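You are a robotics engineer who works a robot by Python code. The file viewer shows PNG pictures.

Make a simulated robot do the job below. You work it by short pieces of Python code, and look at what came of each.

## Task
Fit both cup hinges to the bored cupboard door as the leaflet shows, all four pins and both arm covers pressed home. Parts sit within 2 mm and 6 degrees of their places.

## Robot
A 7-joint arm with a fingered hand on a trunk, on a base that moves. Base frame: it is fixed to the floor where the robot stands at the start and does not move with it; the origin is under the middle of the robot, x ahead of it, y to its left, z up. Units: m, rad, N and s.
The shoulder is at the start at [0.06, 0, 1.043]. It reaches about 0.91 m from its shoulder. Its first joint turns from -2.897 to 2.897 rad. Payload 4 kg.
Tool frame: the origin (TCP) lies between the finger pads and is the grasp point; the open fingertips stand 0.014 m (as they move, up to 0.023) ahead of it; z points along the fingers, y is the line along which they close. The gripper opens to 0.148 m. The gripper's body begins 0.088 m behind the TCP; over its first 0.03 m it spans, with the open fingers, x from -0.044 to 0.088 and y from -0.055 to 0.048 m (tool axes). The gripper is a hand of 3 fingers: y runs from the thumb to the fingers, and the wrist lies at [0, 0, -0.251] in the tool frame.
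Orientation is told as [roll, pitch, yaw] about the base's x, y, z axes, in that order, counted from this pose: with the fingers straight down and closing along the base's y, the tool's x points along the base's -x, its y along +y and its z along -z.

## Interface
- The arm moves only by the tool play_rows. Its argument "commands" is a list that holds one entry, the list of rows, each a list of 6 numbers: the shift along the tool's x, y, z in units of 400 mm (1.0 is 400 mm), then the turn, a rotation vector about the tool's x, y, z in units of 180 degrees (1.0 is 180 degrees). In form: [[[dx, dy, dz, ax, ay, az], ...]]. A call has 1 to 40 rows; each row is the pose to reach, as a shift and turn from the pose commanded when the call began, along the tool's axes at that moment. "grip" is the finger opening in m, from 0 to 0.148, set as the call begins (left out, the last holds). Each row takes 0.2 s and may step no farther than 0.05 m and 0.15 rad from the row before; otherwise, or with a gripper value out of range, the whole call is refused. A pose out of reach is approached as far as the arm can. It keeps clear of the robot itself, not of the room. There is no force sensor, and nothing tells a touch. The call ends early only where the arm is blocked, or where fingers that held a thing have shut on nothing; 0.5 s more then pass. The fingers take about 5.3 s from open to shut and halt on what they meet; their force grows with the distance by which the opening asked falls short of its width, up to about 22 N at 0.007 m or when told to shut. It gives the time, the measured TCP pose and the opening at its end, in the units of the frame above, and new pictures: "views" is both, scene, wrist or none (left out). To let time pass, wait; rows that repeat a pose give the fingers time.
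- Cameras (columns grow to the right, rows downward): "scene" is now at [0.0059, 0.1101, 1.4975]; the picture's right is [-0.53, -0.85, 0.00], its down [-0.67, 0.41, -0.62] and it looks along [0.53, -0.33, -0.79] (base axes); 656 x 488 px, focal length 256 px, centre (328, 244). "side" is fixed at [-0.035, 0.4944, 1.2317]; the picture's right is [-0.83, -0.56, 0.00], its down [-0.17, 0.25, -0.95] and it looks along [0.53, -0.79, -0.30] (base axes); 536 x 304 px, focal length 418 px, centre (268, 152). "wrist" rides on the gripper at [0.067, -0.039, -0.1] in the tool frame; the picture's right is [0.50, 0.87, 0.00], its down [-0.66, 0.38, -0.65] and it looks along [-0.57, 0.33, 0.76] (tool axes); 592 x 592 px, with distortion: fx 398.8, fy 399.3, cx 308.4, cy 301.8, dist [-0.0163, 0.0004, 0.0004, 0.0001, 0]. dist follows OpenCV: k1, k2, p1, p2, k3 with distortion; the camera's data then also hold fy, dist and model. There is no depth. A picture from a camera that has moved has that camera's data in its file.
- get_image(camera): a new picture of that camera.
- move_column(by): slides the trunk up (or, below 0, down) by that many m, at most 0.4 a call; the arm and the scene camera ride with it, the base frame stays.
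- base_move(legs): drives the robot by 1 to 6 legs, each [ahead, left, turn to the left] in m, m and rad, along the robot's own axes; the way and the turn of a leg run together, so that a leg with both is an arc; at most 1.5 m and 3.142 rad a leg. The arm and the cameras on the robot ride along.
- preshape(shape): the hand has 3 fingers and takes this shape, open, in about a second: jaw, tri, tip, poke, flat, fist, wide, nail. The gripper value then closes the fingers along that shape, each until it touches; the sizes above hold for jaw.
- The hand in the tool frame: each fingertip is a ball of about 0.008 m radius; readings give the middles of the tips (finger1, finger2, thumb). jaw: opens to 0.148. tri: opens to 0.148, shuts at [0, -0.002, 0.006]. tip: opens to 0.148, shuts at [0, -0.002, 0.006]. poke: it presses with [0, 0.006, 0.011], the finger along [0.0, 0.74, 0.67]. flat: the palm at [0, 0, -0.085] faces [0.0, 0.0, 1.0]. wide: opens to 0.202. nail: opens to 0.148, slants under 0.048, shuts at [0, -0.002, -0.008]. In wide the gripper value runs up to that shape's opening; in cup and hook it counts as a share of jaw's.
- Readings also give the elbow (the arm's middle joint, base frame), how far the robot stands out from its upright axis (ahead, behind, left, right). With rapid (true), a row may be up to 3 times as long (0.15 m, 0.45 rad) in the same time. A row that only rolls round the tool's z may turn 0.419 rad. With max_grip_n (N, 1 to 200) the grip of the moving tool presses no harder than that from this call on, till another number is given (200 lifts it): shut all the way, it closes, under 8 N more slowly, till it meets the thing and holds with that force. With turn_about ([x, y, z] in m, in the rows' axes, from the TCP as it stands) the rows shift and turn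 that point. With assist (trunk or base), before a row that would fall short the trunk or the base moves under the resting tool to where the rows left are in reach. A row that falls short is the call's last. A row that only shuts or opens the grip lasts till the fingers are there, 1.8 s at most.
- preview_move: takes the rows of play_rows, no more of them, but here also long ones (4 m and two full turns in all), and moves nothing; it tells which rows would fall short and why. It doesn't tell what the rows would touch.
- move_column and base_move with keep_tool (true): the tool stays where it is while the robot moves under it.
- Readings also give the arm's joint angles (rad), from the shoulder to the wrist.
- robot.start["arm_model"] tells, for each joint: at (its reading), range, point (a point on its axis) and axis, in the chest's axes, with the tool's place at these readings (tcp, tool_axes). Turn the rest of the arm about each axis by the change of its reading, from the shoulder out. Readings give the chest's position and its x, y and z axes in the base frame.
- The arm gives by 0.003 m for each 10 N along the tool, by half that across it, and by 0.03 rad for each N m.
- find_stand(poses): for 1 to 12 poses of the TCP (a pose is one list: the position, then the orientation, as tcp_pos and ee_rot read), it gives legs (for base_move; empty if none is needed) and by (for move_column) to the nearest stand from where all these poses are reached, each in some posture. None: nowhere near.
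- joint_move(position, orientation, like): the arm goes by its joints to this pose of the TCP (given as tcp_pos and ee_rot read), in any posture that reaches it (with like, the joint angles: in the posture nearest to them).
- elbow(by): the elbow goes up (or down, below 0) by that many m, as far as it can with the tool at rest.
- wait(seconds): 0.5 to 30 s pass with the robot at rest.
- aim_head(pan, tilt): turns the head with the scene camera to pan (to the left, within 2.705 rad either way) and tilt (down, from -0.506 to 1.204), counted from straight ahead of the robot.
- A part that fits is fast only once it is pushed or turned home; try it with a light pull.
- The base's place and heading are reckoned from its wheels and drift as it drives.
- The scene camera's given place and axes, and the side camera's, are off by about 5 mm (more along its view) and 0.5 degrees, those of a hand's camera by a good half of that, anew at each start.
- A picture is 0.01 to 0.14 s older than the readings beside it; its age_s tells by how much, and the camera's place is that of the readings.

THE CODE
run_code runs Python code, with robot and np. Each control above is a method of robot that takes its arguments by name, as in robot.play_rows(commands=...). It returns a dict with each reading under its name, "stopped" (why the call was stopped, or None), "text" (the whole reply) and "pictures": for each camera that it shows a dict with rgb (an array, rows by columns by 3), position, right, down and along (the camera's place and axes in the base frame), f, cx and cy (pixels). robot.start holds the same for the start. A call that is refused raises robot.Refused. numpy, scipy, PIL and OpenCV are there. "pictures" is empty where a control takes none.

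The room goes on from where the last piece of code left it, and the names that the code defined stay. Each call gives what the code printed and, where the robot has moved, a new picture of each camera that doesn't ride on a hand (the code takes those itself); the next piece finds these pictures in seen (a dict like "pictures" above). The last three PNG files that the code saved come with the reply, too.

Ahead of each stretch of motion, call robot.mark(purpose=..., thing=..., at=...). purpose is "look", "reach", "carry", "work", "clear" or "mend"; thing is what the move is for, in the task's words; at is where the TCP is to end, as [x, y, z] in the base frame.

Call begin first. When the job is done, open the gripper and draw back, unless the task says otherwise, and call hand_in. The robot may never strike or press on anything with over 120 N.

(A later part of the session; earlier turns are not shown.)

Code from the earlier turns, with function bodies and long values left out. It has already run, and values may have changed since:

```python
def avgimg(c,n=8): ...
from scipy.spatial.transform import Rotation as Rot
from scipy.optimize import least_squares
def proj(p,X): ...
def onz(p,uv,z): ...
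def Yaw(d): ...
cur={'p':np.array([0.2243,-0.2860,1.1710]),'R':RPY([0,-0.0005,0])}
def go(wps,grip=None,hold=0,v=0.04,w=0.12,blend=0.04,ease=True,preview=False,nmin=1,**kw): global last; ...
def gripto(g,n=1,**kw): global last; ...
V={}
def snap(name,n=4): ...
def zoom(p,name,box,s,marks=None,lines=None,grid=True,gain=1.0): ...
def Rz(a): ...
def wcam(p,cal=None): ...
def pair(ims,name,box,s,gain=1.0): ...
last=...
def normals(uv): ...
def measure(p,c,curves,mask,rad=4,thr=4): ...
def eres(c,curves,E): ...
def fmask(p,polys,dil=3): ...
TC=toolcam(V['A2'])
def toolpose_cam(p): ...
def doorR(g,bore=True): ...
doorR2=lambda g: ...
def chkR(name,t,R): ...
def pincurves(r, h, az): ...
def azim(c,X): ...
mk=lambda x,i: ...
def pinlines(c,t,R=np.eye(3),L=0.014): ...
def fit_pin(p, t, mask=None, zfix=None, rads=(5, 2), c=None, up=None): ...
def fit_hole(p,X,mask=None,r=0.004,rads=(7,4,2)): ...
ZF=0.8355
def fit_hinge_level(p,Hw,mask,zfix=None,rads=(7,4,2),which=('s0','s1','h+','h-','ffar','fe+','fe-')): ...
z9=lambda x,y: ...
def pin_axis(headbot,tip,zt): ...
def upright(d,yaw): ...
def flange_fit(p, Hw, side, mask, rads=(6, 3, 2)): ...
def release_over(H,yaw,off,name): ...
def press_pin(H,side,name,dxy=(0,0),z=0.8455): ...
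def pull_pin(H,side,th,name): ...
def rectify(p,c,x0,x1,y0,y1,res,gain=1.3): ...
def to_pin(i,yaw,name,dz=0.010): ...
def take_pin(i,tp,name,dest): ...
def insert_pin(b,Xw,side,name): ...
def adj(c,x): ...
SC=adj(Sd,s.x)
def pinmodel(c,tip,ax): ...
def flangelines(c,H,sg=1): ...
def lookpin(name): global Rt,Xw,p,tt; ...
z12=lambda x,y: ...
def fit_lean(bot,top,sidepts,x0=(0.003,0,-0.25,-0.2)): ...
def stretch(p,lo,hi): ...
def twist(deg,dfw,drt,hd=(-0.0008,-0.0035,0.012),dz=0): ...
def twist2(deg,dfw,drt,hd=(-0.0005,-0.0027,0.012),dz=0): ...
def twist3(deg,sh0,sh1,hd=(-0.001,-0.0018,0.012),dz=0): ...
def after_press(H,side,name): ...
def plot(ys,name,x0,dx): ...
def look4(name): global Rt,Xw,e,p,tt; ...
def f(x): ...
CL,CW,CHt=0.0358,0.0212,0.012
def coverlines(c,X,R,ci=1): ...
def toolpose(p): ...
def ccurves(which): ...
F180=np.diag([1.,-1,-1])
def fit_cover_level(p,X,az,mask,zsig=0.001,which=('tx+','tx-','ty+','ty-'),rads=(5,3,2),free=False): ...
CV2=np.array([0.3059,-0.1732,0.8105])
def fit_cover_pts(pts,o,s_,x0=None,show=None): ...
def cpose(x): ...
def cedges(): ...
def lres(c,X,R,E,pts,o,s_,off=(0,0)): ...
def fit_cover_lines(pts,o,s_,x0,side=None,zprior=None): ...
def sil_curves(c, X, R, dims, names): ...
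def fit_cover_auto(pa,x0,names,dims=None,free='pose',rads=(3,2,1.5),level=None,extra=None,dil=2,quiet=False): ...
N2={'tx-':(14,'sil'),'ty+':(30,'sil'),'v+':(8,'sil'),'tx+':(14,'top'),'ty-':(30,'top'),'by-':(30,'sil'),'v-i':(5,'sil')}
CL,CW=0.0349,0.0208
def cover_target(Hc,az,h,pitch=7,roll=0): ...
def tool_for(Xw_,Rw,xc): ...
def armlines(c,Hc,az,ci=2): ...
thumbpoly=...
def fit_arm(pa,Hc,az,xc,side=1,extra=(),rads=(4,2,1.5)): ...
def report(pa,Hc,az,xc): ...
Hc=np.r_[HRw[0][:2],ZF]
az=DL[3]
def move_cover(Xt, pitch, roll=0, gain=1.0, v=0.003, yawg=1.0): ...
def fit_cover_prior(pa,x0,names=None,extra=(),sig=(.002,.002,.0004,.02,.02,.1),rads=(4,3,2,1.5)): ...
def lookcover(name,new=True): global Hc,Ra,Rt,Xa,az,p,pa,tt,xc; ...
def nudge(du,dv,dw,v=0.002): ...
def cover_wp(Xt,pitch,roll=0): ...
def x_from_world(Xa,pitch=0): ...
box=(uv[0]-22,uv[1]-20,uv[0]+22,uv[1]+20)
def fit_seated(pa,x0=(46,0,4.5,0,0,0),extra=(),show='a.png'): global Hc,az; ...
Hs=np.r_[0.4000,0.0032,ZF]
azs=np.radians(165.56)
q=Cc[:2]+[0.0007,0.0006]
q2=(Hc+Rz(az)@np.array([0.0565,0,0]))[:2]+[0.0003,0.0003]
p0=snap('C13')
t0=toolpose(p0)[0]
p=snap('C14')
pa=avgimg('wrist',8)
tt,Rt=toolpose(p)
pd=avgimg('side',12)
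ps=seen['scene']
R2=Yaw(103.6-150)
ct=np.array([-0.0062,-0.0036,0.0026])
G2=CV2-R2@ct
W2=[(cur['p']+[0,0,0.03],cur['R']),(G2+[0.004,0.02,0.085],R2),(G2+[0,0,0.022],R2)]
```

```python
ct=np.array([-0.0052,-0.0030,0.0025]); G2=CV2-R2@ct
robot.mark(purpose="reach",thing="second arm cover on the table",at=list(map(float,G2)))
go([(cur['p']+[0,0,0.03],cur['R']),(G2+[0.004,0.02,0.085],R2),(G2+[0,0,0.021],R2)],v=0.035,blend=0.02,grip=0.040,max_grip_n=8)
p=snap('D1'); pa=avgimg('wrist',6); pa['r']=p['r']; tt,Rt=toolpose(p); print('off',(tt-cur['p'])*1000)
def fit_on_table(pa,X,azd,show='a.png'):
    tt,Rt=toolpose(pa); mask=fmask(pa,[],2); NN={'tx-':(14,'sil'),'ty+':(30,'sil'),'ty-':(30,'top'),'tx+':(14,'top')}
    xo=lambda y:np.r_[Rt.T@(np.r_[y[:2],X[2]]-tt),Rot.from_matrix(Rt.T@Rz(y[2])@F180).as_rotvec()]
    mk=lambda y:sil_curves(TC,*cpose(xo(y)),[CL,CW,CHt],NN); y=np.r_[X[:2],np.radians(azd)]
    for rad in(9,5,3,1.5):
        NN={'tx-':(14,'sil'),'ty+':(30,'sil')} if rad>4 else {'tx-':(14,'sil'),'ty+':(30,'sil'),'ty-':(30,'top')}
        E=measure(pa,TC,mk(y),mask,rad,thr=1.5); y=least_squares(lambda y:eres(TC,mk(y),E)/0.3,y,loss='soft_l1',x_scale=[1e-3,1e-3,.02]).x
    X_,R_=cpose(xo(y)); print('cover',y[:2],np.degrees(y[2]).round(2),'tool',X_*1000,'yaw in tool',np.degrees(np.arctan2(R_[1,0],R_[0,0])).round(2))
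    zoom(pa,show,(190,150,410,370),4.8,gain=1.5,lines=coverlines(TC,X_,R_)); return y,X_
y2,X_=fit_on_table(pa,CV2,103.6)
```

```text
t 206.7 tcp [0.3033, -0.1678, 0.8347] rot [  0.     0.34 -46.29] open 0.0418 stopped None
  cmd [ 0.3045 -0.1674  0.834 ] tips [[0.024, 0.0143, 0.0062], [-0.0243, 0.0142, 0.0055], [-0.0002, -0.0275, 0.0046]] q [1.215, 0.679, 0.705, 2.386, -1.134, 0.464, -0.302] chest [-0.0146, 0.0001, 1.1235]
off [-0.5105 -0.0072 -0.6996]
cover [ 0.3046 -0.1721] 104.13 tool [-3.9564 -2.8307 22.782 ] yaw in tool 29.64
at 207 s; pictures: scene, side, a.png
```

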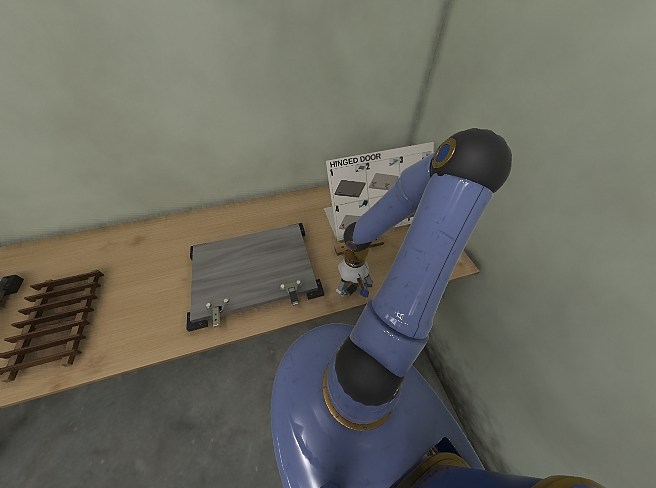

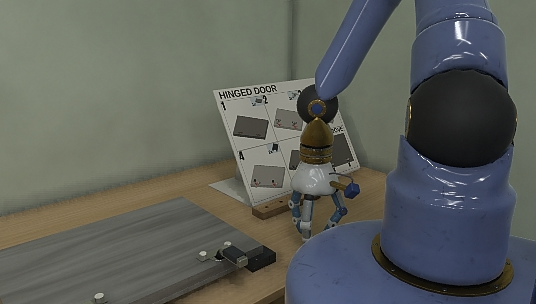

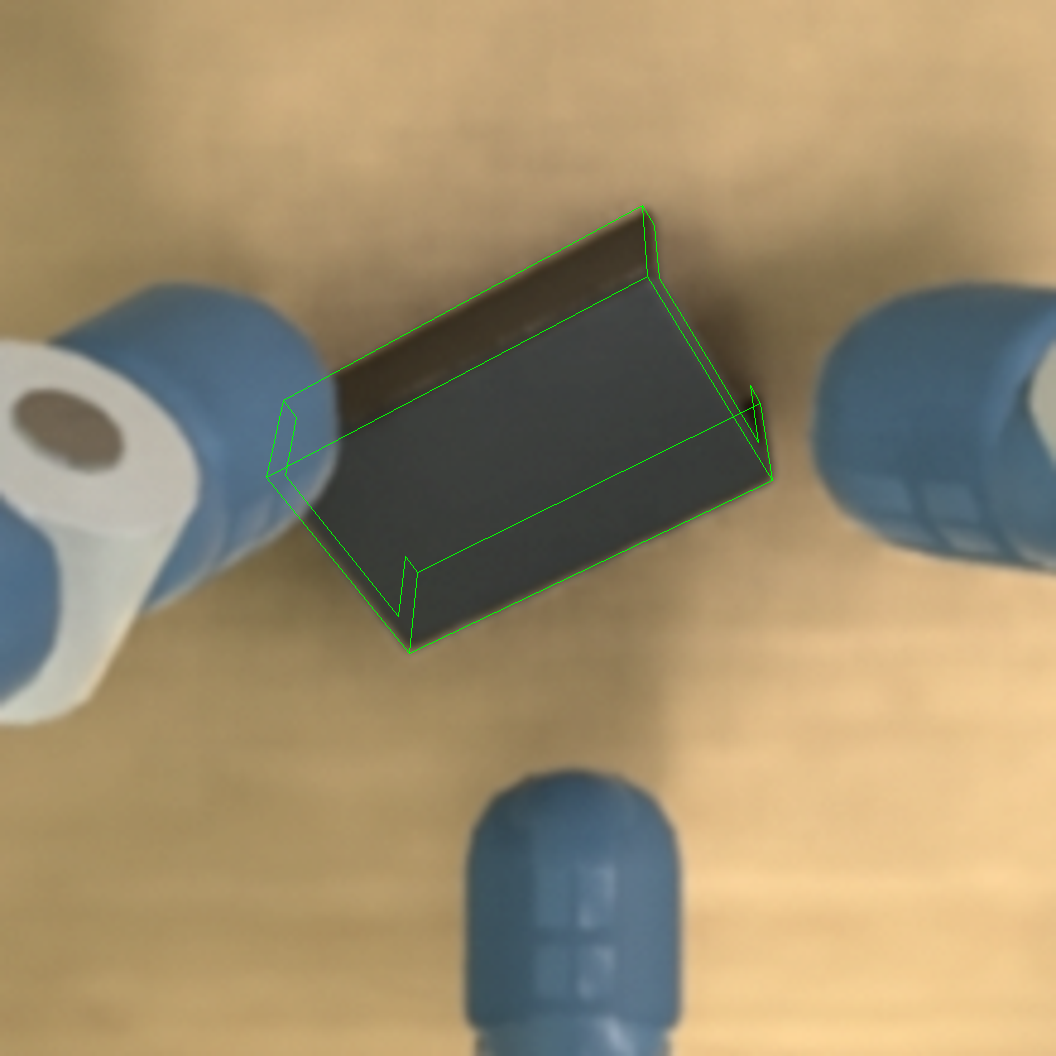

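```python
d_=X_-ct; go([(cur['p']+cur['R']@(d_*[0.8,0.8,1]),cur['R'])],v=0.008,ease=False)
p=snap('D2'); pa=avgimg('wrist',3); pa['r']=p['r']; tt,Rt=toolpose(p); print('off',(tt-cur['p'])*1000)
y2,X_=fit_on_table(pa,np.r_[y2[:2],0.8105],104.1,show='b.png')
d_=X_-ct; lat=d_@np.array([-0.5,0.866,0]); lon=d_@np.array([0.866,0.5,0]); print('lateral, along, z',lat*1000,lon*1000,X_[2]*1000)
if abs(lat)<0.0015 and abs(lon)<0.002 and X_[2]<0.0037:
    gripto(0.0,3,max_grip_n=8); p=snap('D3'); zoom(p,'a.png',(190,150,410,370),4.8,gain=1.6)
```

```text
t 207.7 tcp [0.3022, -0.1667, 0.8153] rot [  0.     0.34 -46.29] open 0.0418 stopped None
  cmd [ 0.3039 -0.1666  0.8137] tips [[0.024, 0.0143, 0.0062], [-0.0243, 0.0142, 0.0055], [-0.0002, -0.0275, 0.0046]] q [1.145, 0.717, 0.62, 2.382, -1.234, 0.417, -0.208] chest [-0.0147, 0.0001, 1.1235]
off [-1.2573 -0.2637  0.4191]
cover [ 0.3046 -0.1722] 103.37 tool [-5.2485 -2.3457  3.622 ] yaw in tool 30.3
lateral, along, z 0.5909278942226245 0.2851249478023728 3.621956086720657
t 209.5 tcp [0.3021, -0.1669, 0.8155] rot [  0.     0.23 -46.29] open 0.0247 stopped None
  cmd [ 0.3039 -0.1666  0.8137] tips [[0.0151, 0.0093, 0.005], [-0.0164, 0.01, 0.0051], [0.0003, -0.0189, 0.0051]] q [1.145, 0.717, 0.62, 2.382, -1.234, 0.417, -0.208] chest [-0.0148, -0.0, 1.1235]
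at 210 s; pictures: scene, side, b.png, a.png
```

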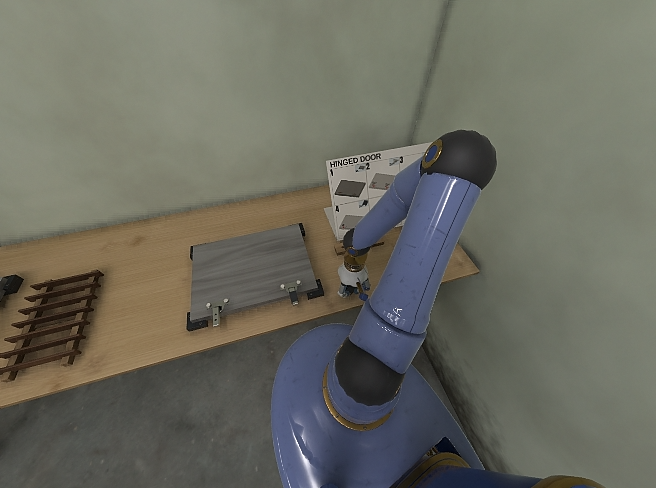

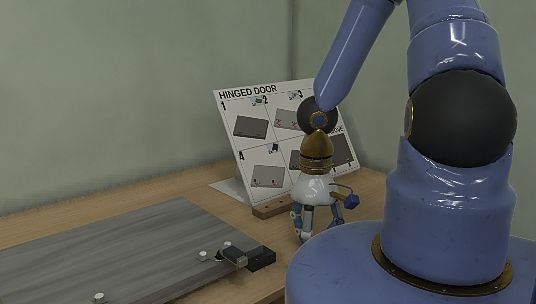

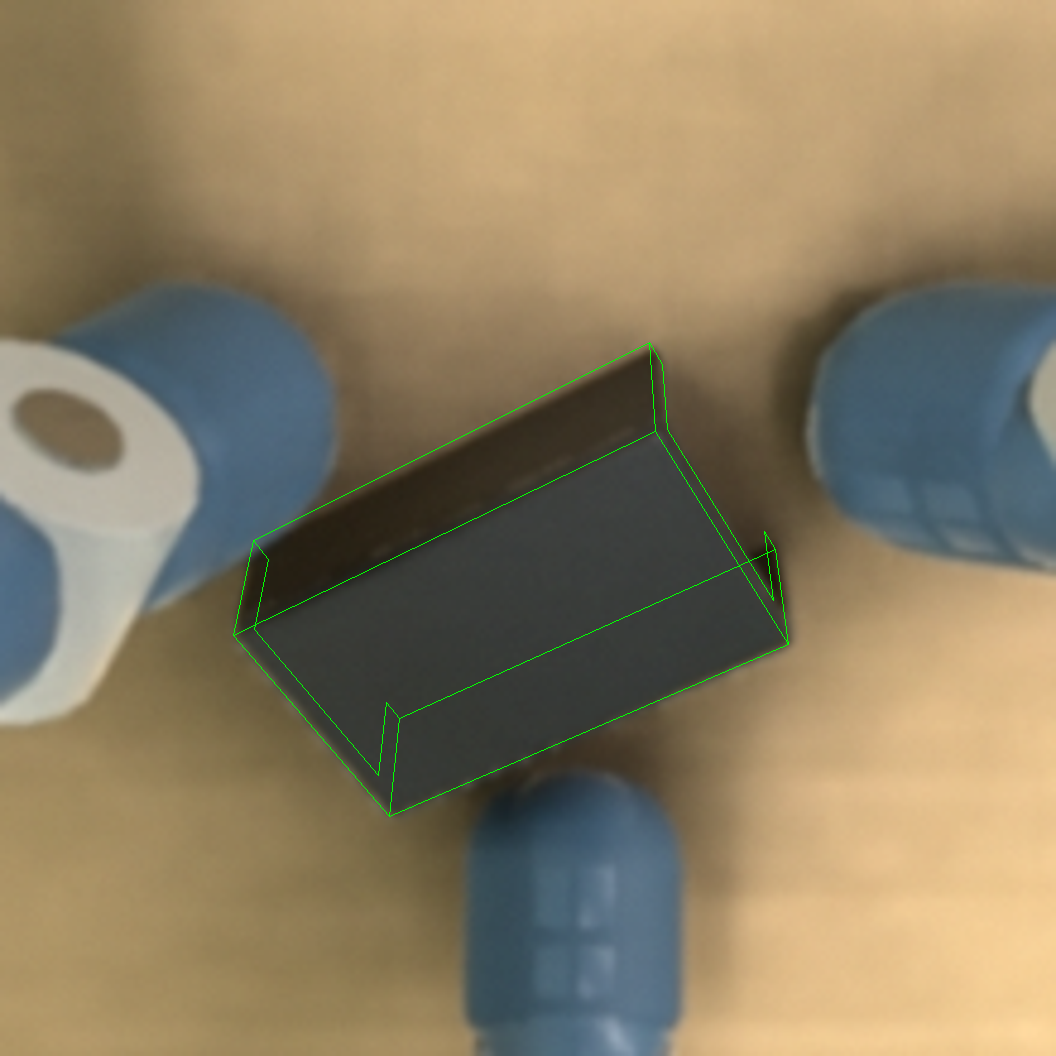

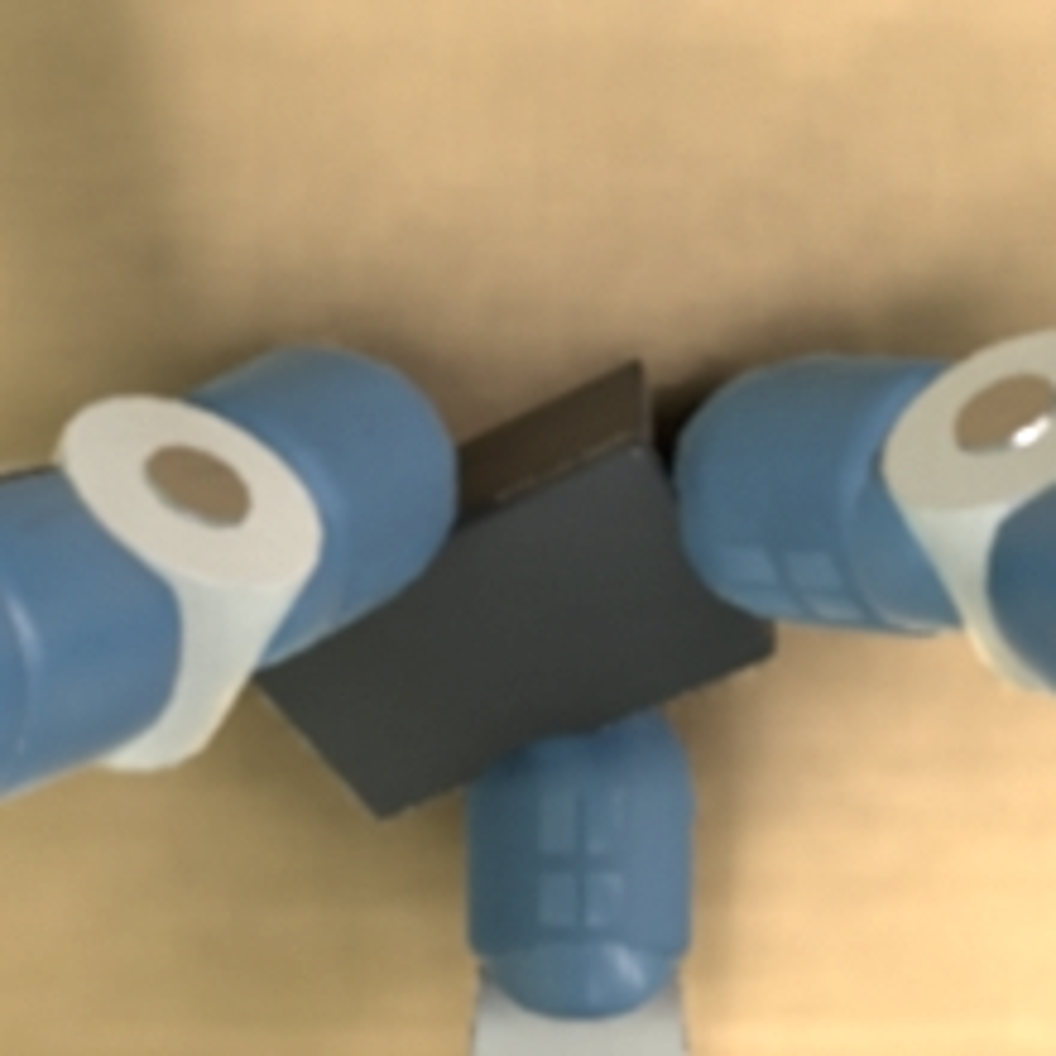

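```python
Hc=np.r_[0.4597,0.2245,ZF]; az=np.radians(164.75)
robot.mark(purpose="carry",thing="second arm cover to the left hinge's arm",at=list(map(float,Hc+Rz(az)@np.array([0.053,0,0.037]))))
go([(cur['p']+[0,0,0.025],cur['R'])],v=0.009)
p=snap('D4'); pa=avgimg('wrist',6); pa['r']=p['r']
x0=np.r_[-0.0062,-0.0027,0.0033,0,0,np.radians(30)]
xx,Ed=fit_cover_auto(pa,x0,N2,extra=[thumbpoly],rads=(5,3,2,1.5)); xc=xx[:6]
zoom(pa,'a.png',(220,190,360,330),7.5,gain=1.9,lines=coverlines(TC,*cpose(xc)),marks=np.vstack(Ed))
```

```text
t 210.7 tcp [0.3021, -0.1697, 0.8411] rot [  0.     0.23 -46.29] open 0.0249 stopped None
  cmd [ 0.3039 -0.1666  0.8387] tips [[0.0151, 0.0093, 0.005], [-0.0164, 0.01, 0.0051], [0.0003, -0.0189, 0.0051]] q [1.23, 0.658, 0.717, 2.391, -1.101, 0.468, -0.335] chest [-0.0148, -0.0, 1.1235]
cover in tool [-6.0522 -3.4721  2.47  ] yaw 30.0 pitch, roll [-2.5  1.7] dims [34.9 20.8 12. ]
  sd [0.1295 0.0751 0.1931] [0.2274 0.3139 0.1864] {'tx-': (12, np.float64(-0.1)), 'ty+': (15, np.float64(-0.01)), 'v+': (2, np.float64(-0.83)), 'tx+': (1, np.float64(0.64)), 'ty-': (12, np.float64(-0.06)), 'by-': (13, np.float64(0.06)), 'v-i': (5, np.float64(0.05))}
at 211 s; pictures: scene, side, a.png
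```

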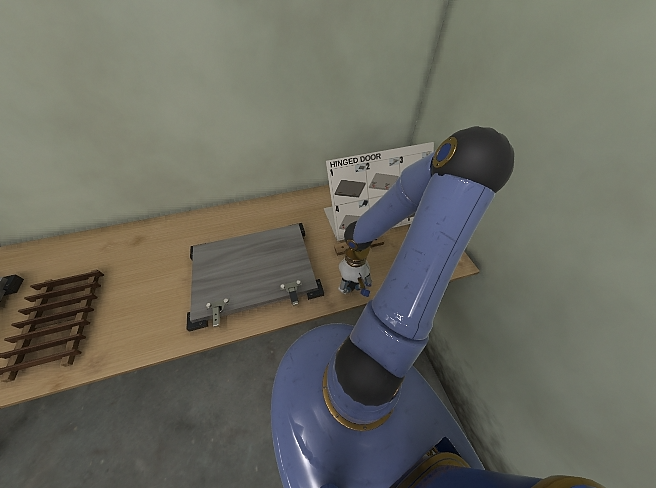

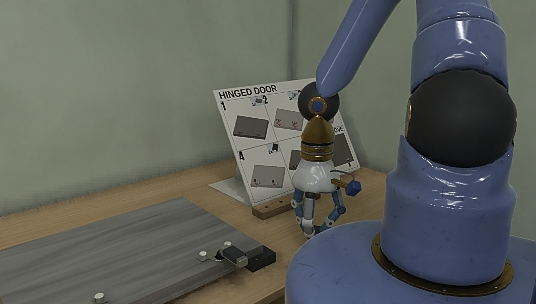

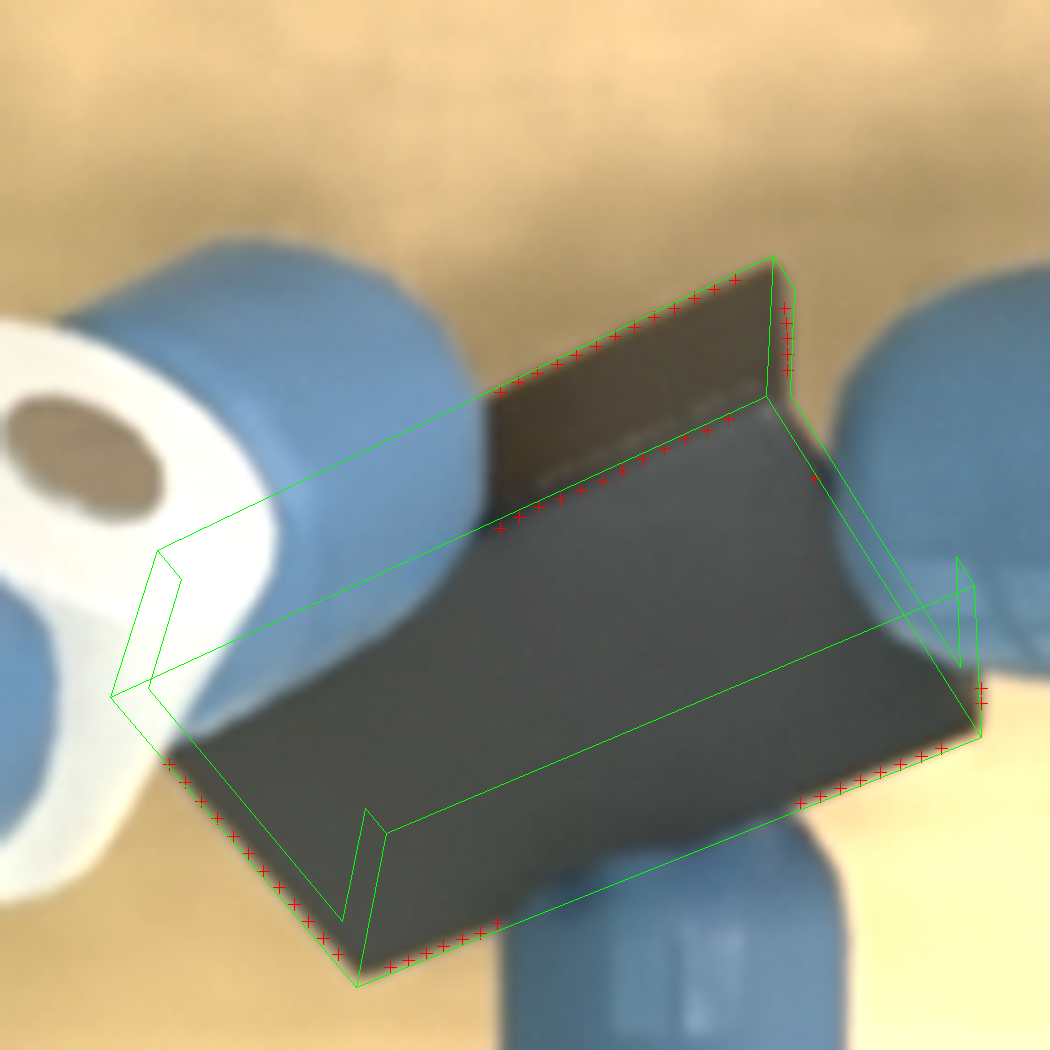

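```python
UC=0.0454
Pq,Rq=tool_for(*cover_target(Hc,az,0.0143+0.0055,pitch=8),xc); print(Pq)
go([(cur['p']+[0.012,0.03,0.068],cur['R']),(Pq+[-0.003,-0.025,0.026],Rq),(Pq,Rq)],v=0.032,w=0.12,blend=0.022)
lookcover('D5')
```

```text
[0.4094 0.2383 0.8824]
t 214.4 tcp [0.4071, 0.2372, 0.8804] rot [ 1.32  5.67 14.67] open 0.0259 stopped None
  cmd [0.4094 0.2383 0.8824] tips [[0.015, 0.0082, 0.0047], [-0.0161, 0.0087, 0.0048], [-0.0001, -0.0202, 0.0053]] q [0.197, 0.984, 1.047, 1.848, -0.929, 1.014, -0.562] chest [-0.0144, -0.0004, 1.1226]
off [-1.0267 -0.4311 -2.2579]
cover in tool [-6.3121 -4.0558  2.4654] yaw 28.88 pitch, roll [-3.1  2.3] {'tx-': (11, 0.02), 'ty+': (13, 0.0), 'ty-': (11, -1.72), 'by-': (12, 0.04)}
hinge [0.4596 0.2256] 164.84 {'ab': (16, 0.03), 'ae': (8, 0.31), 'af': (0, 0), 'p1': (20, 0.1)}
top centre u,v,w [45.3902  2.0637 17.5016] yaw 0.74 pitch, roll [ 8.7 -0.8]
  mouth centre at end -1 [29.9658  1.7027  2.9944]
  mouth centre at end 1 [64.4589  2.1511  8.2887]
  finger1 centre u,v,w [70.0758  2.0401 17.661 ]
at 214 s; pictures: scene, side, a.png, b.png, c.png
```

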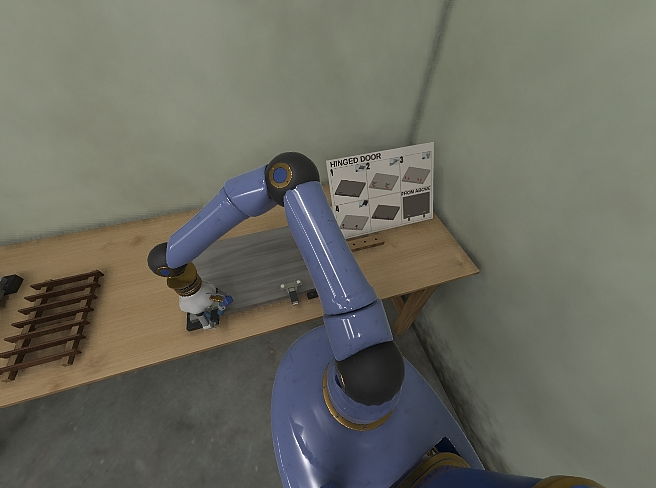

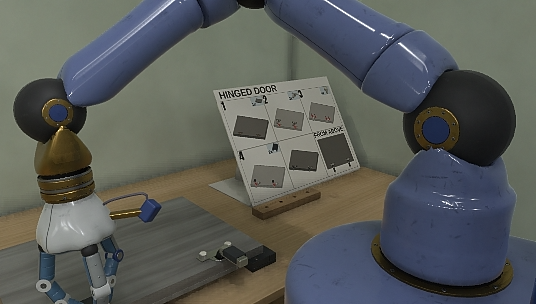

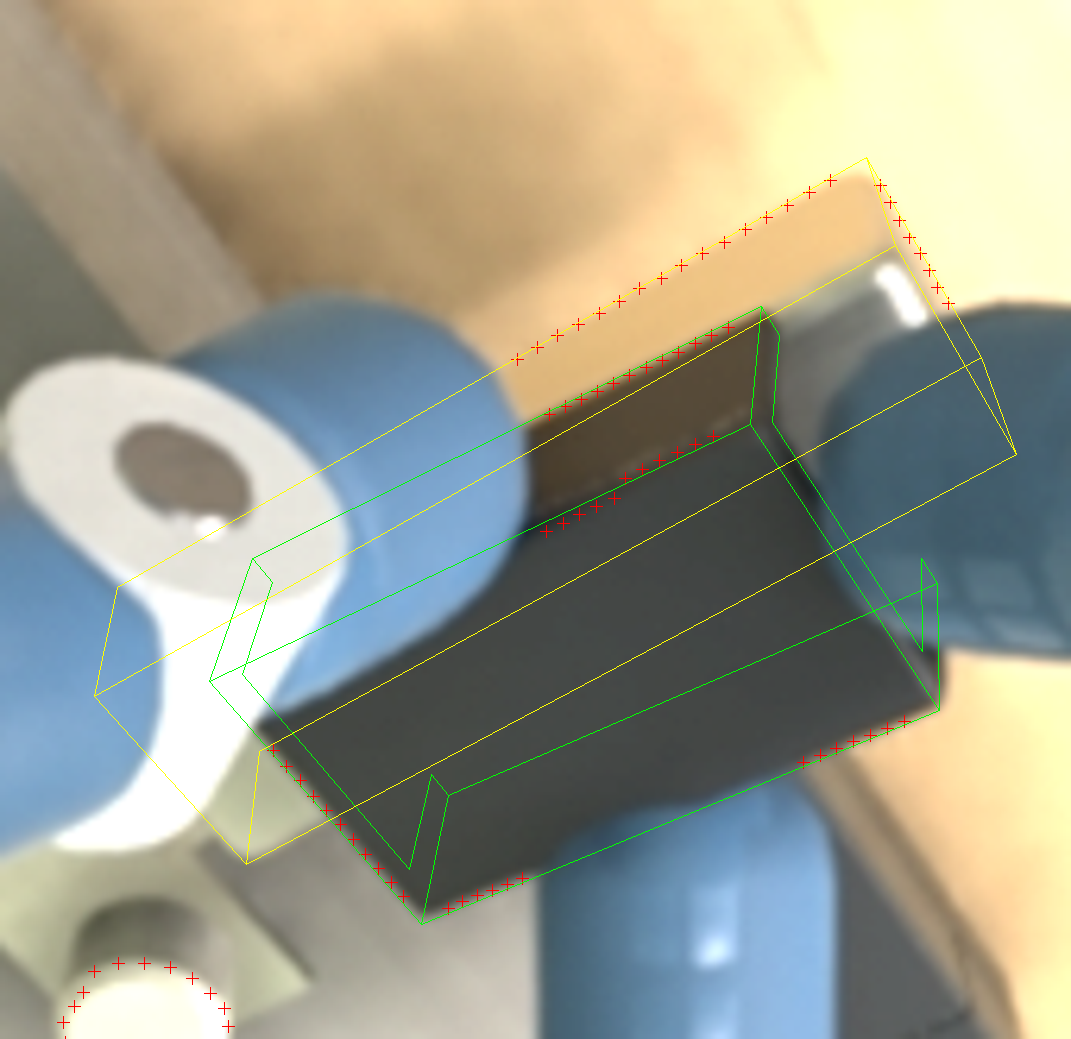

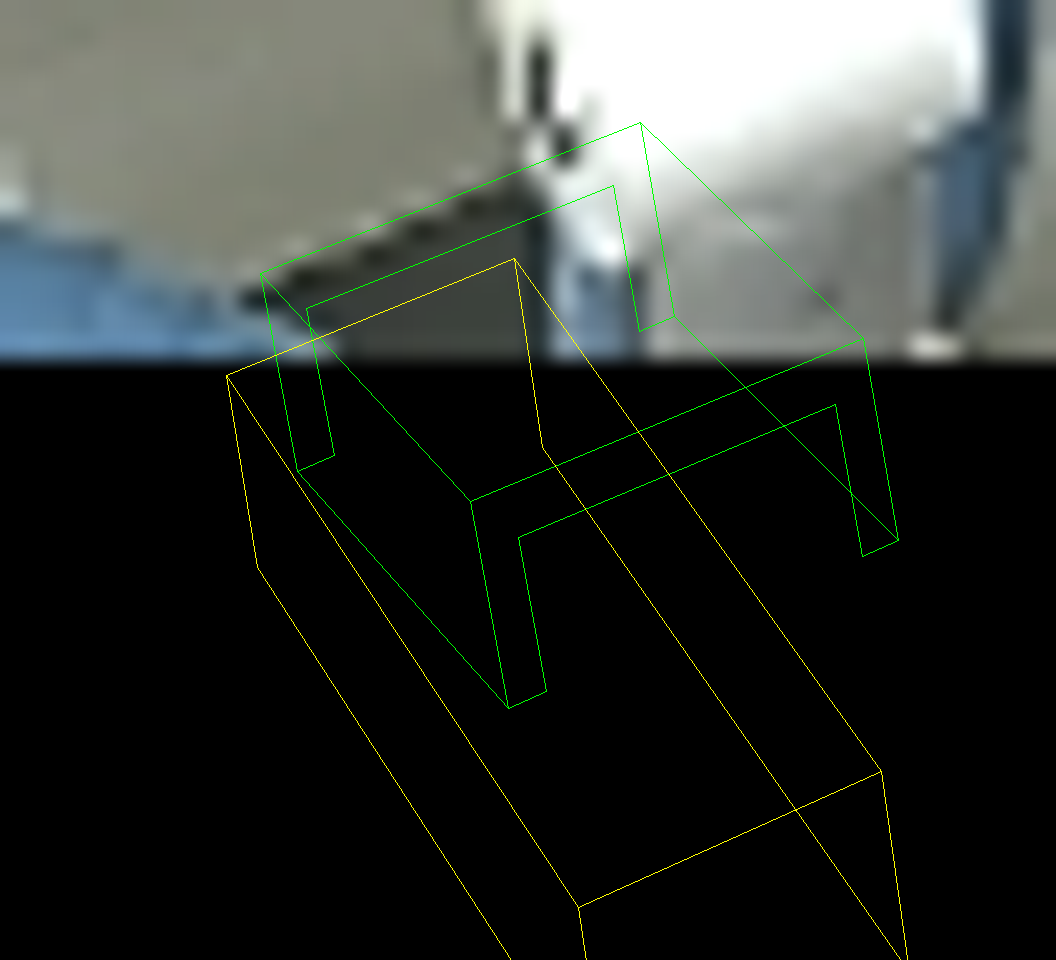

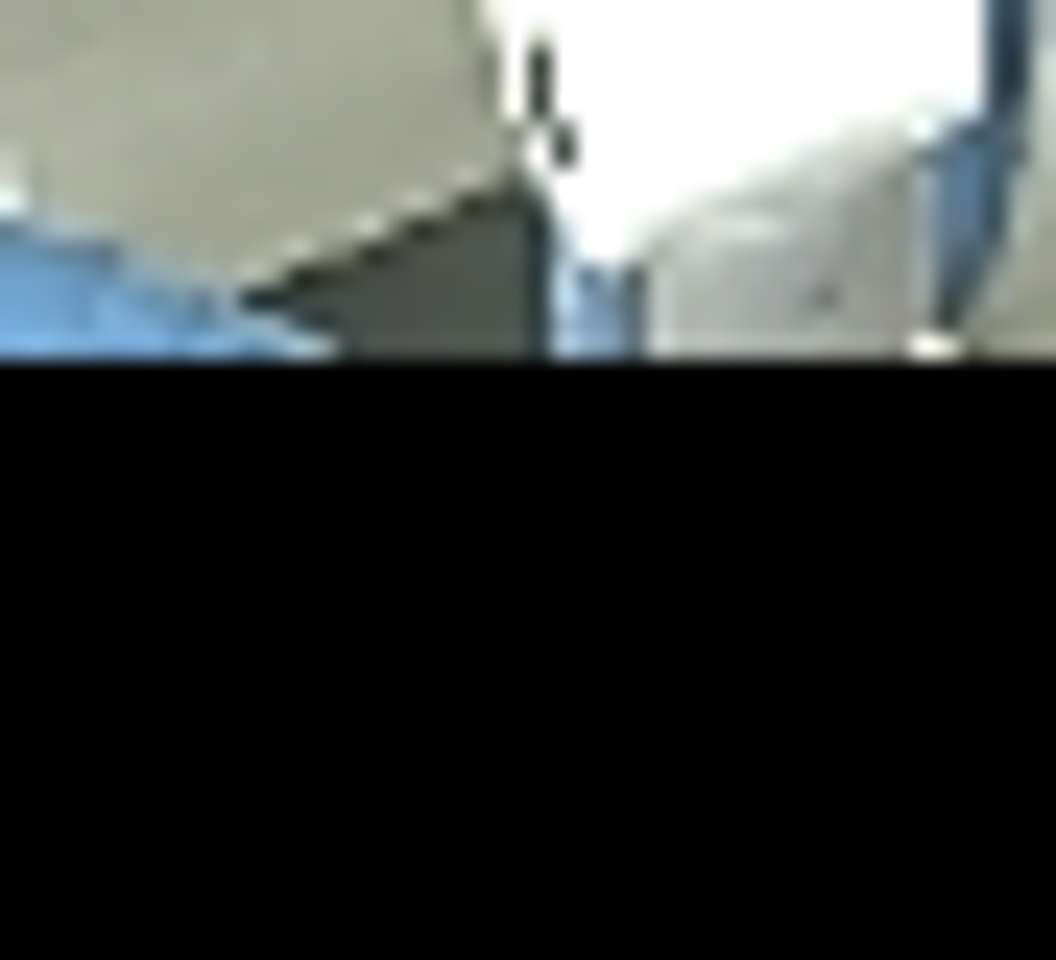

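```python
_sil=sil_curves
def sil_curves(c,X,R,dims,names):
    o=_sil(c,X,R,dims,names)
    if 'ty-' in o:
        uv=proj(c,o['ty-'][0]); o['ty-']=(o['ty-'][0],{'chan':[0,.3,.7],'sign':int(np.sign(normals(uv)[0][1])),'thr':1.0})
    return o
def lookcover(name,new=True):
    global p,pa,tt,Rt,xc,Hc,az,Xa,Ra
    if new: p=snap(name); pa=avgimg('wrist',8); pa['r']=p['r']; V[name+'a']=pa
    tt,Rt=toolpose(p); print('off',(tt-cur['p'])*1000)
    xc,Ed=fit_cover_prior(pa,xc,extra=[thumbpoly])
    Hc,az,Ea=fit_arm(pa,Hc,az,xc,extra=[thumbpoly]); Xa,Ra=report(pa,Hc,az,xc)
    print('  finger1 centre u,v,w',(Rz(az).T@(tt+Rt@np.array(last['fingertips'][0])-Hc)-[0,0,0.024])*1000)
    zoom(pa,'a.png',(200,175,370,340),6.3,gain=1.5,lines=coverlines(TC,*cpose(xc))+armlines(wcam(p),Hc,az),marks=np.vstack(Ed+Ea))
lookcover('D5',new=False)
assert abs(Xa[1]-0.002)<0.0008
go([cover_wp([45.4,0.2,15.6],8.7,0)],v=0.002,w=0.03,ease=False,blend=0)
lookcover('D6')
```

```text
off [-1.0267 -0.4311 -2.2579]
cover in tool [-6.382  -4.0282  2.4361] yaw 28.87 pitch, roll [-3.4  1.7] {'tx-': (11, -0.0), 'ty+': (12, -0.0), 'ty-': (11, -0.03), 'by-': (12, -0.02)}
hinge [0.4596 0.2256] 164.85 {'ab': (16, 0.02), 'ae': (8, 0.31), 'af': (0, 0), 'p1': (20, 0.09)}
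top centre u,v,w [45.3443  2.005  17.5245] yaw 0.74 pitch, roll [ 8.9 -0.1]
  mouth centre at end -1 [29.9832  1.7755  2.9476]
  mouth centre at end 1 [64.4525  2.2195  8.3958]
  finger1 centre u,v,w [70.0795  2.0369 17.661 ]
t 215.2 tcp [0.4105, 0.2387, 0.8787] rot [ 0.97  5.21 14.27] open 0.0246 stopped None
  cmd [0.4099 0.2401 0.8805] tips [[0.015, 0.0082, 0.0047], [-0.0161, 0.0087, 0.0048], [-0.0006, -0.0194, 0.0049]] q [0.185, 0.981, 1.04, 1.845, -0.934, 1.011, -0.546] chest [-0.0145, -0.0, 1.1226]
off [ 0.0138 -0.0065 -0.9812]
cover in tool [-6.0337 -4.004   2.4036] yaw 28.21 pitch, roll [-3.2  2.4] {'tx-': (11, 0.0), 'ty+': (13, 0.03), 'ty-': (11, -0.05), 'by-': (12, 0.01)}
hinge [0.4599 0.2255] 164.76 {'ab': (16, 0.04), 'ae': (10, 0.25), 'af': (0, 0), 'p1': (20, 0.08)}
top centre u,v,w [45.0634 -0.3644 16.9698] yaw 1.1 pitch, roll [ 8.3 -0.9]
  mouth centre at end -1 [29.5466 -0.8464  2.5649]
  mouth centre at end 1 [64.0704 -0.1818  7.6317]
  finger1 centre u,v,w [69.4877 -0.6076 16.8211]
at 215 s; pictures: scene, side, a.png
```

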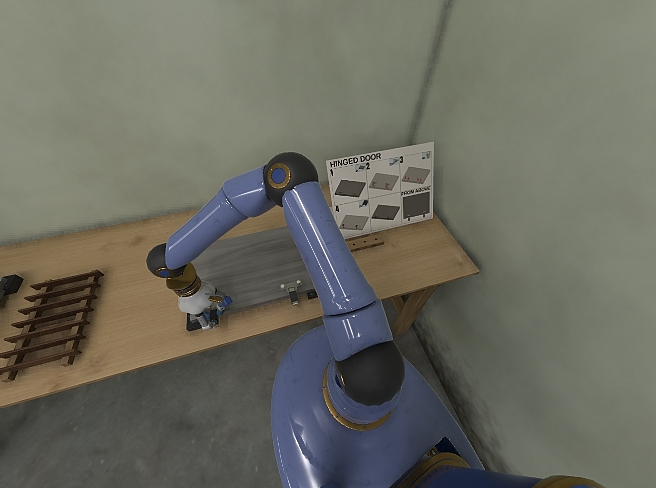

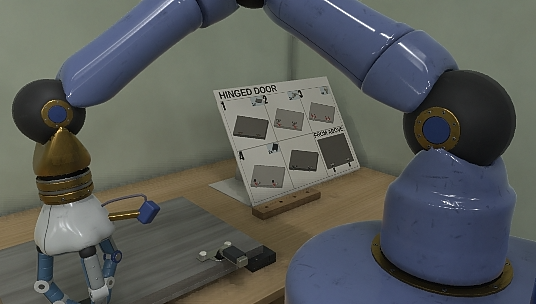

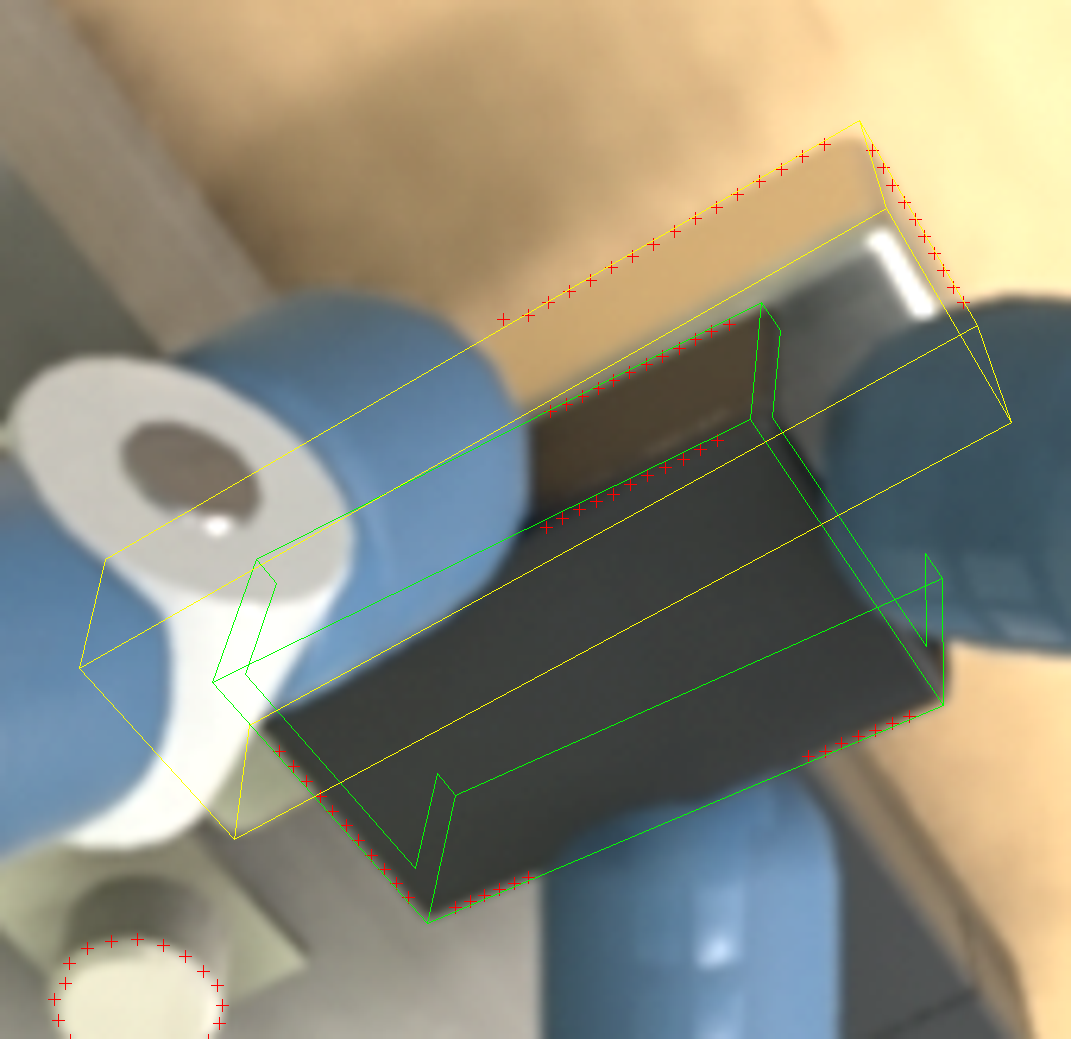

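```python
go([cover_wp([45.4,0.1,14.6],8.3,-0.5)],v=0.0013,w=0.03,ease=False,blend=0)
lookcover('D7')
```

```text
t 215.9 tcp [0.4105, 0.2407, 0.8776] rot [ 0.86  5.61 13.06] open 0.0246 stopped None
  cmd [0.4095 0.2399 0.8781] tips [[0.015, 0.0082, 0.0047], [-0.0161, 0.0087, 0.0048], [-0.0006, -0.0194, 0.0049]] q [0.176, 0.986, 1.031, 1.836, -0.929, 1.016, -0.531] chest [-0.0144, -0.0002, 1.1226]
off [ 0.5458  0.6364 -0.7389]
cover in tool [-6.012  -3.9451  2.438 ] yaw 28.08 pitch, roll [-3.2  2.6] {'tx-': (11, 0.0), 'ty+': (13, 0.01), 'ty-': (11, -0.01), 'by-': (12, 0.0)}
hinge [0.4594 0.2252] 164.52 {'ab': (16, -0.06), 'ae': (9, 0.02), 'af': (0, 0), 'p1': (20, -0.09)}
top centre u,v,w [44.786  -0.8829 14.7783] yaw 0.27 pitch, roll [ 8.5 -0.6]
  mouth centre at end -1 [29.3013 -1.0926  0.3325]
  mouth centre at end 1 [63.8179 -0.9304  5.4892]
  finger1 centre u,v,w [69.1536 -1.4686 14.7529]
at 216 s; pictures: scene, side, a.png
```

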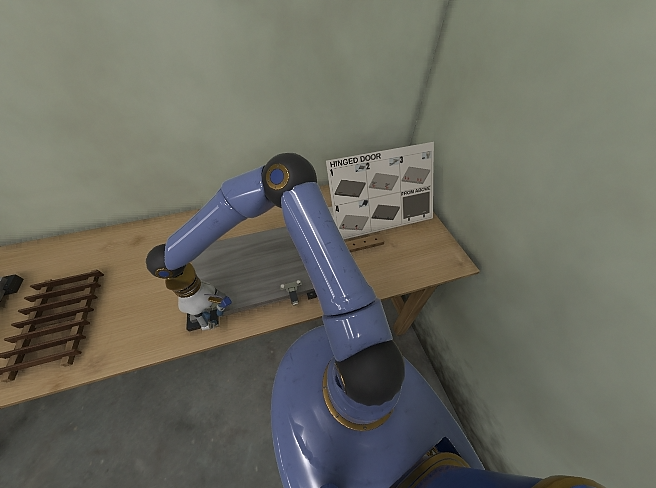

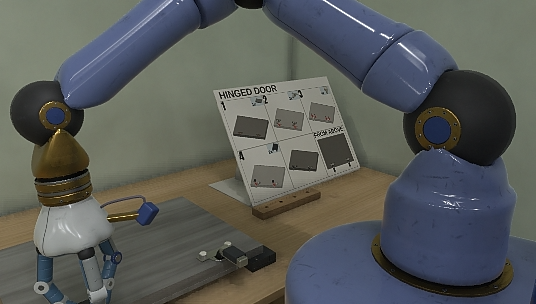

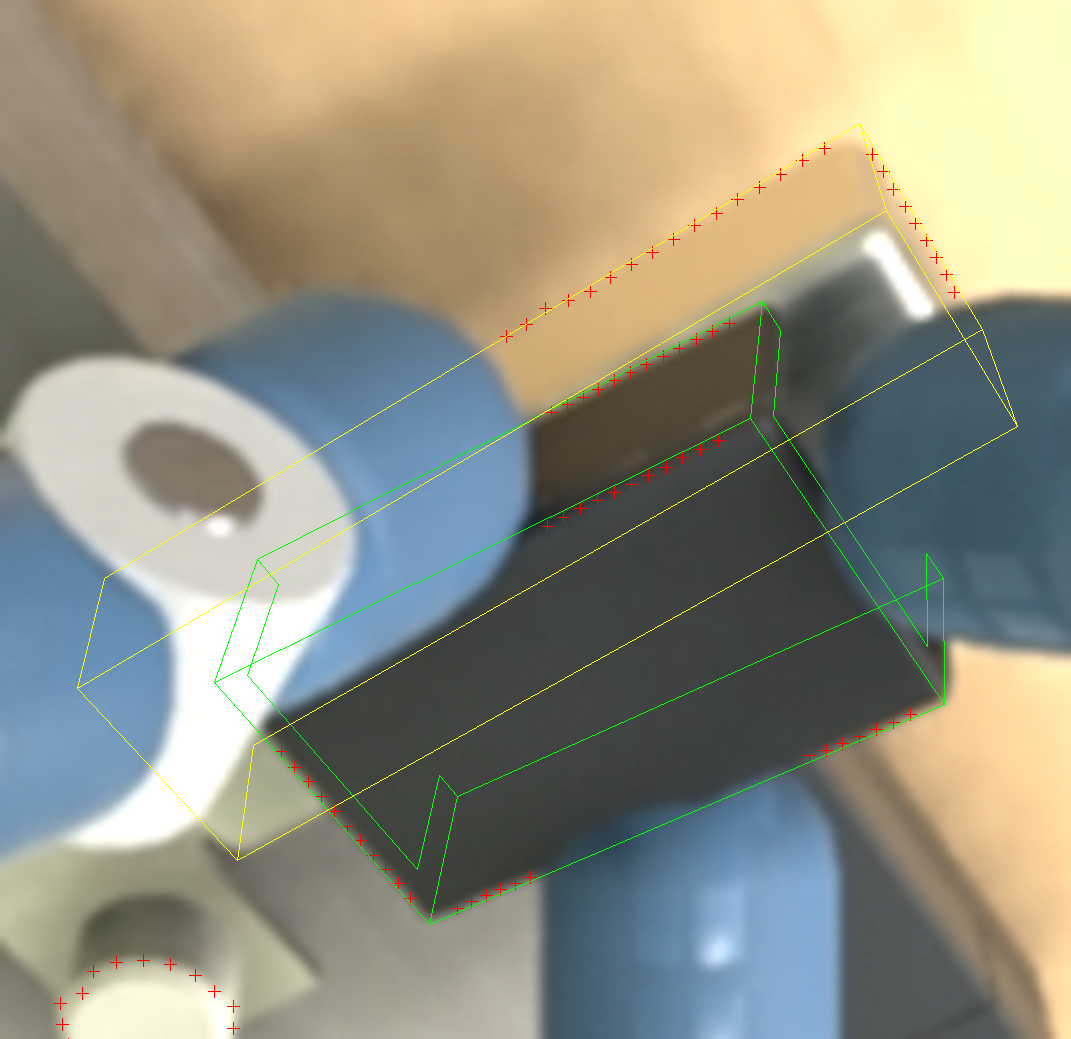

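```python
nudge(0.4,1.0,-0.1)
lookcover('D8')
```

```text
t 216.5 tcp [0.4089, 0.2388, 0.8791] rot [ 0.86  5.61 13.06] open 0.0246 stopped None
  cmd [0.4088 0.239  0.878 ] tips [[0.015, 0.0082, 0.0047], [-0.0161, 0.0087, 0.0048], [-0.0006, -0.0194, 0.0049]] q [0.18, 0.983, 1.031, 1.841, -0.93, 1.012, -0.531] chest [-0.0144, -0.0002, 1.1226]
off [ 0.7765 -0.094  -0.2133]
cover in tool [-6.0232 -3.9509  2.4514] yaw 28.17 pitch, roll [-3.2  2.6] {'tx-': (11, -0.01), 'ty+': (13, -0.01), 'ty-': (11, 0.01), 'by-': (13, -0.0)}
hinge [0.4598 0.2245] 164.73 {'ab': (15, 0.05), 'ae': (9, 0.14), 'af': (0, 0), 'p1': (20, 0.01)}
top centre u,v,w [45.317   0.     15.1932] yaw 0.01 pitch, roll [ 8.4 -0.6]
  mouth centre at end -1 [29.8194 -0.1382  0.7603]
  mouth centre at end 1 [64.3406 -0.1301  5.8879]
  finger1 centre u,v,w [69.6941 -0.6576 15.1689]
at 217 s; pictures: scene, side, a.png
```

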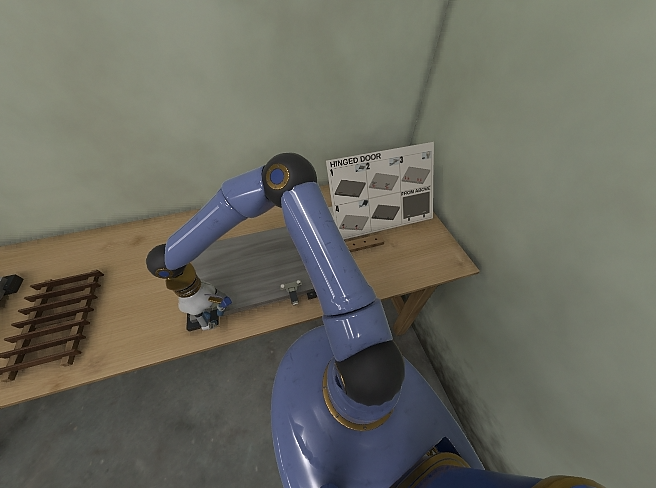

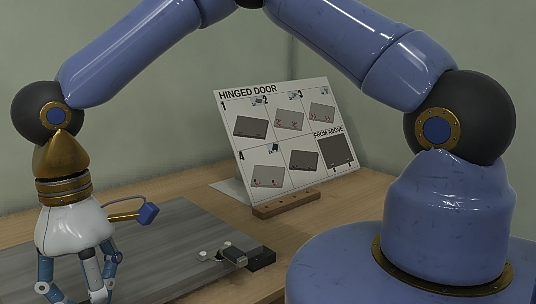

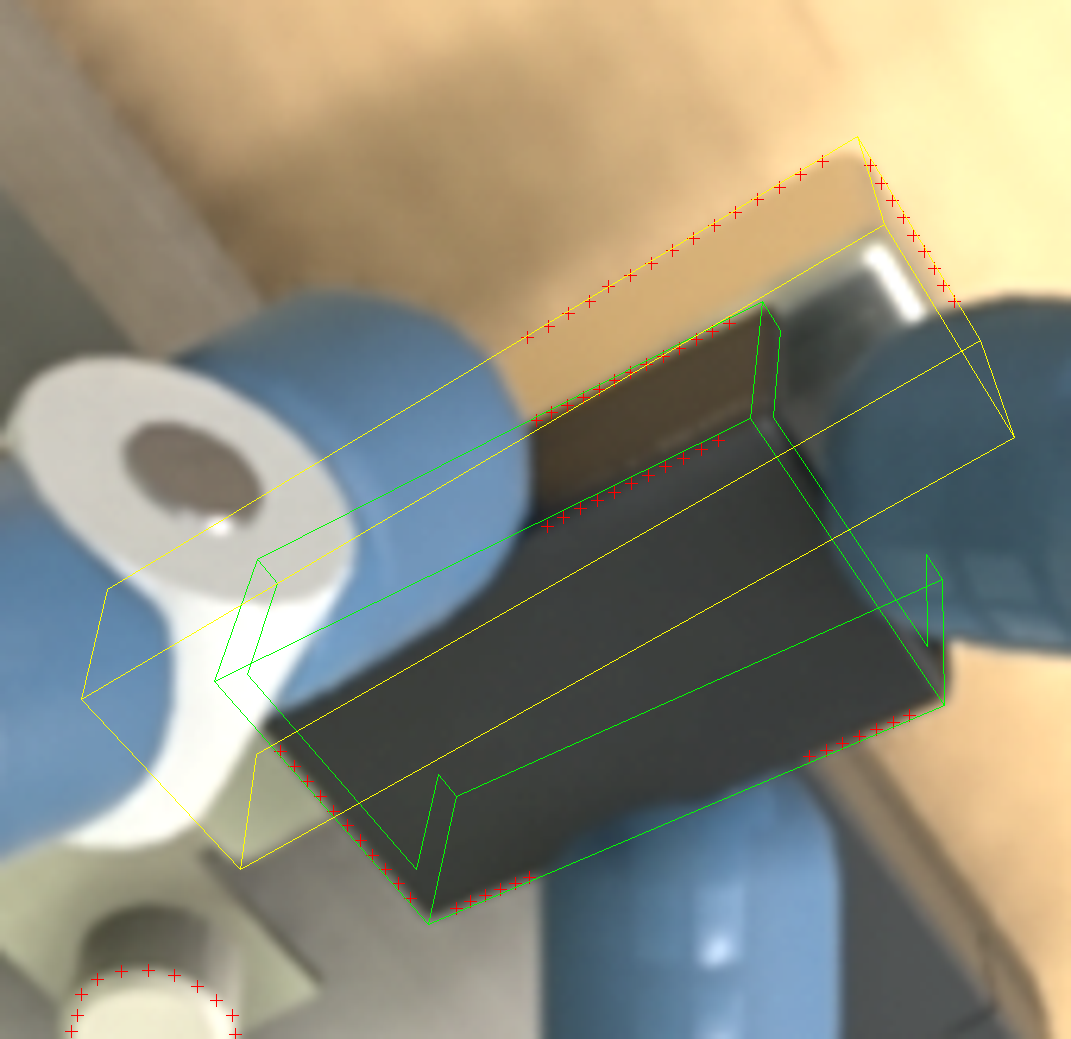

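```python
nudge(0,0.15,-4.0,v=0.0014)
lookcover('D9')
```

```text
t 217.3 tcp [0.409, 0.2372, 0.8743] rot [ 0.86  5.61 13.18] open 0.0246 stopped None
  cmd [0.4088 0.2389 0.874 ] tips [[0.015, 0.0082, 0.0047], [-0.0161, 0.0087, 0.0048], [-0.0006, -0.0194, 0.0049]] q [0.178, 0.986, 1.026, 1.845, -0.935, 1.005, -0.529] chest [-0.0144, -0.0002, 1.1226]
off [ 0.1377 -0.5403  0.5411]
cover in tool [-6.3929 -3.8067  2.5014] yaw 27.88 pitch, roll [-2.6  2.8] {'tx-': (11, -0.01), 'ty+': (13, 0.0), 'ty-': (10, 0.0), 'by-': (12, 0.01)}
hinge [0.4596 0.2248] 164.75 {'ab': (15, 0.03), 'ae': (7, 0.18), 'af': (2, -0.12), 'p1': (20, -0.16)}
top centre u,v,w [45.2952  0.6286 11.865 ] yaw 0.38 pitch, roll [ 7.9 -0.9]
  mouth centre at end -1 [29.6653  0.3367 -2.4222]
  mouth centre at end 1 [64.232   0.5679  2.3837]
  finger1 centre u,v,w [69.9232  0.294  11.9191]
at 217 s; pictures: scene, side, a.png
```

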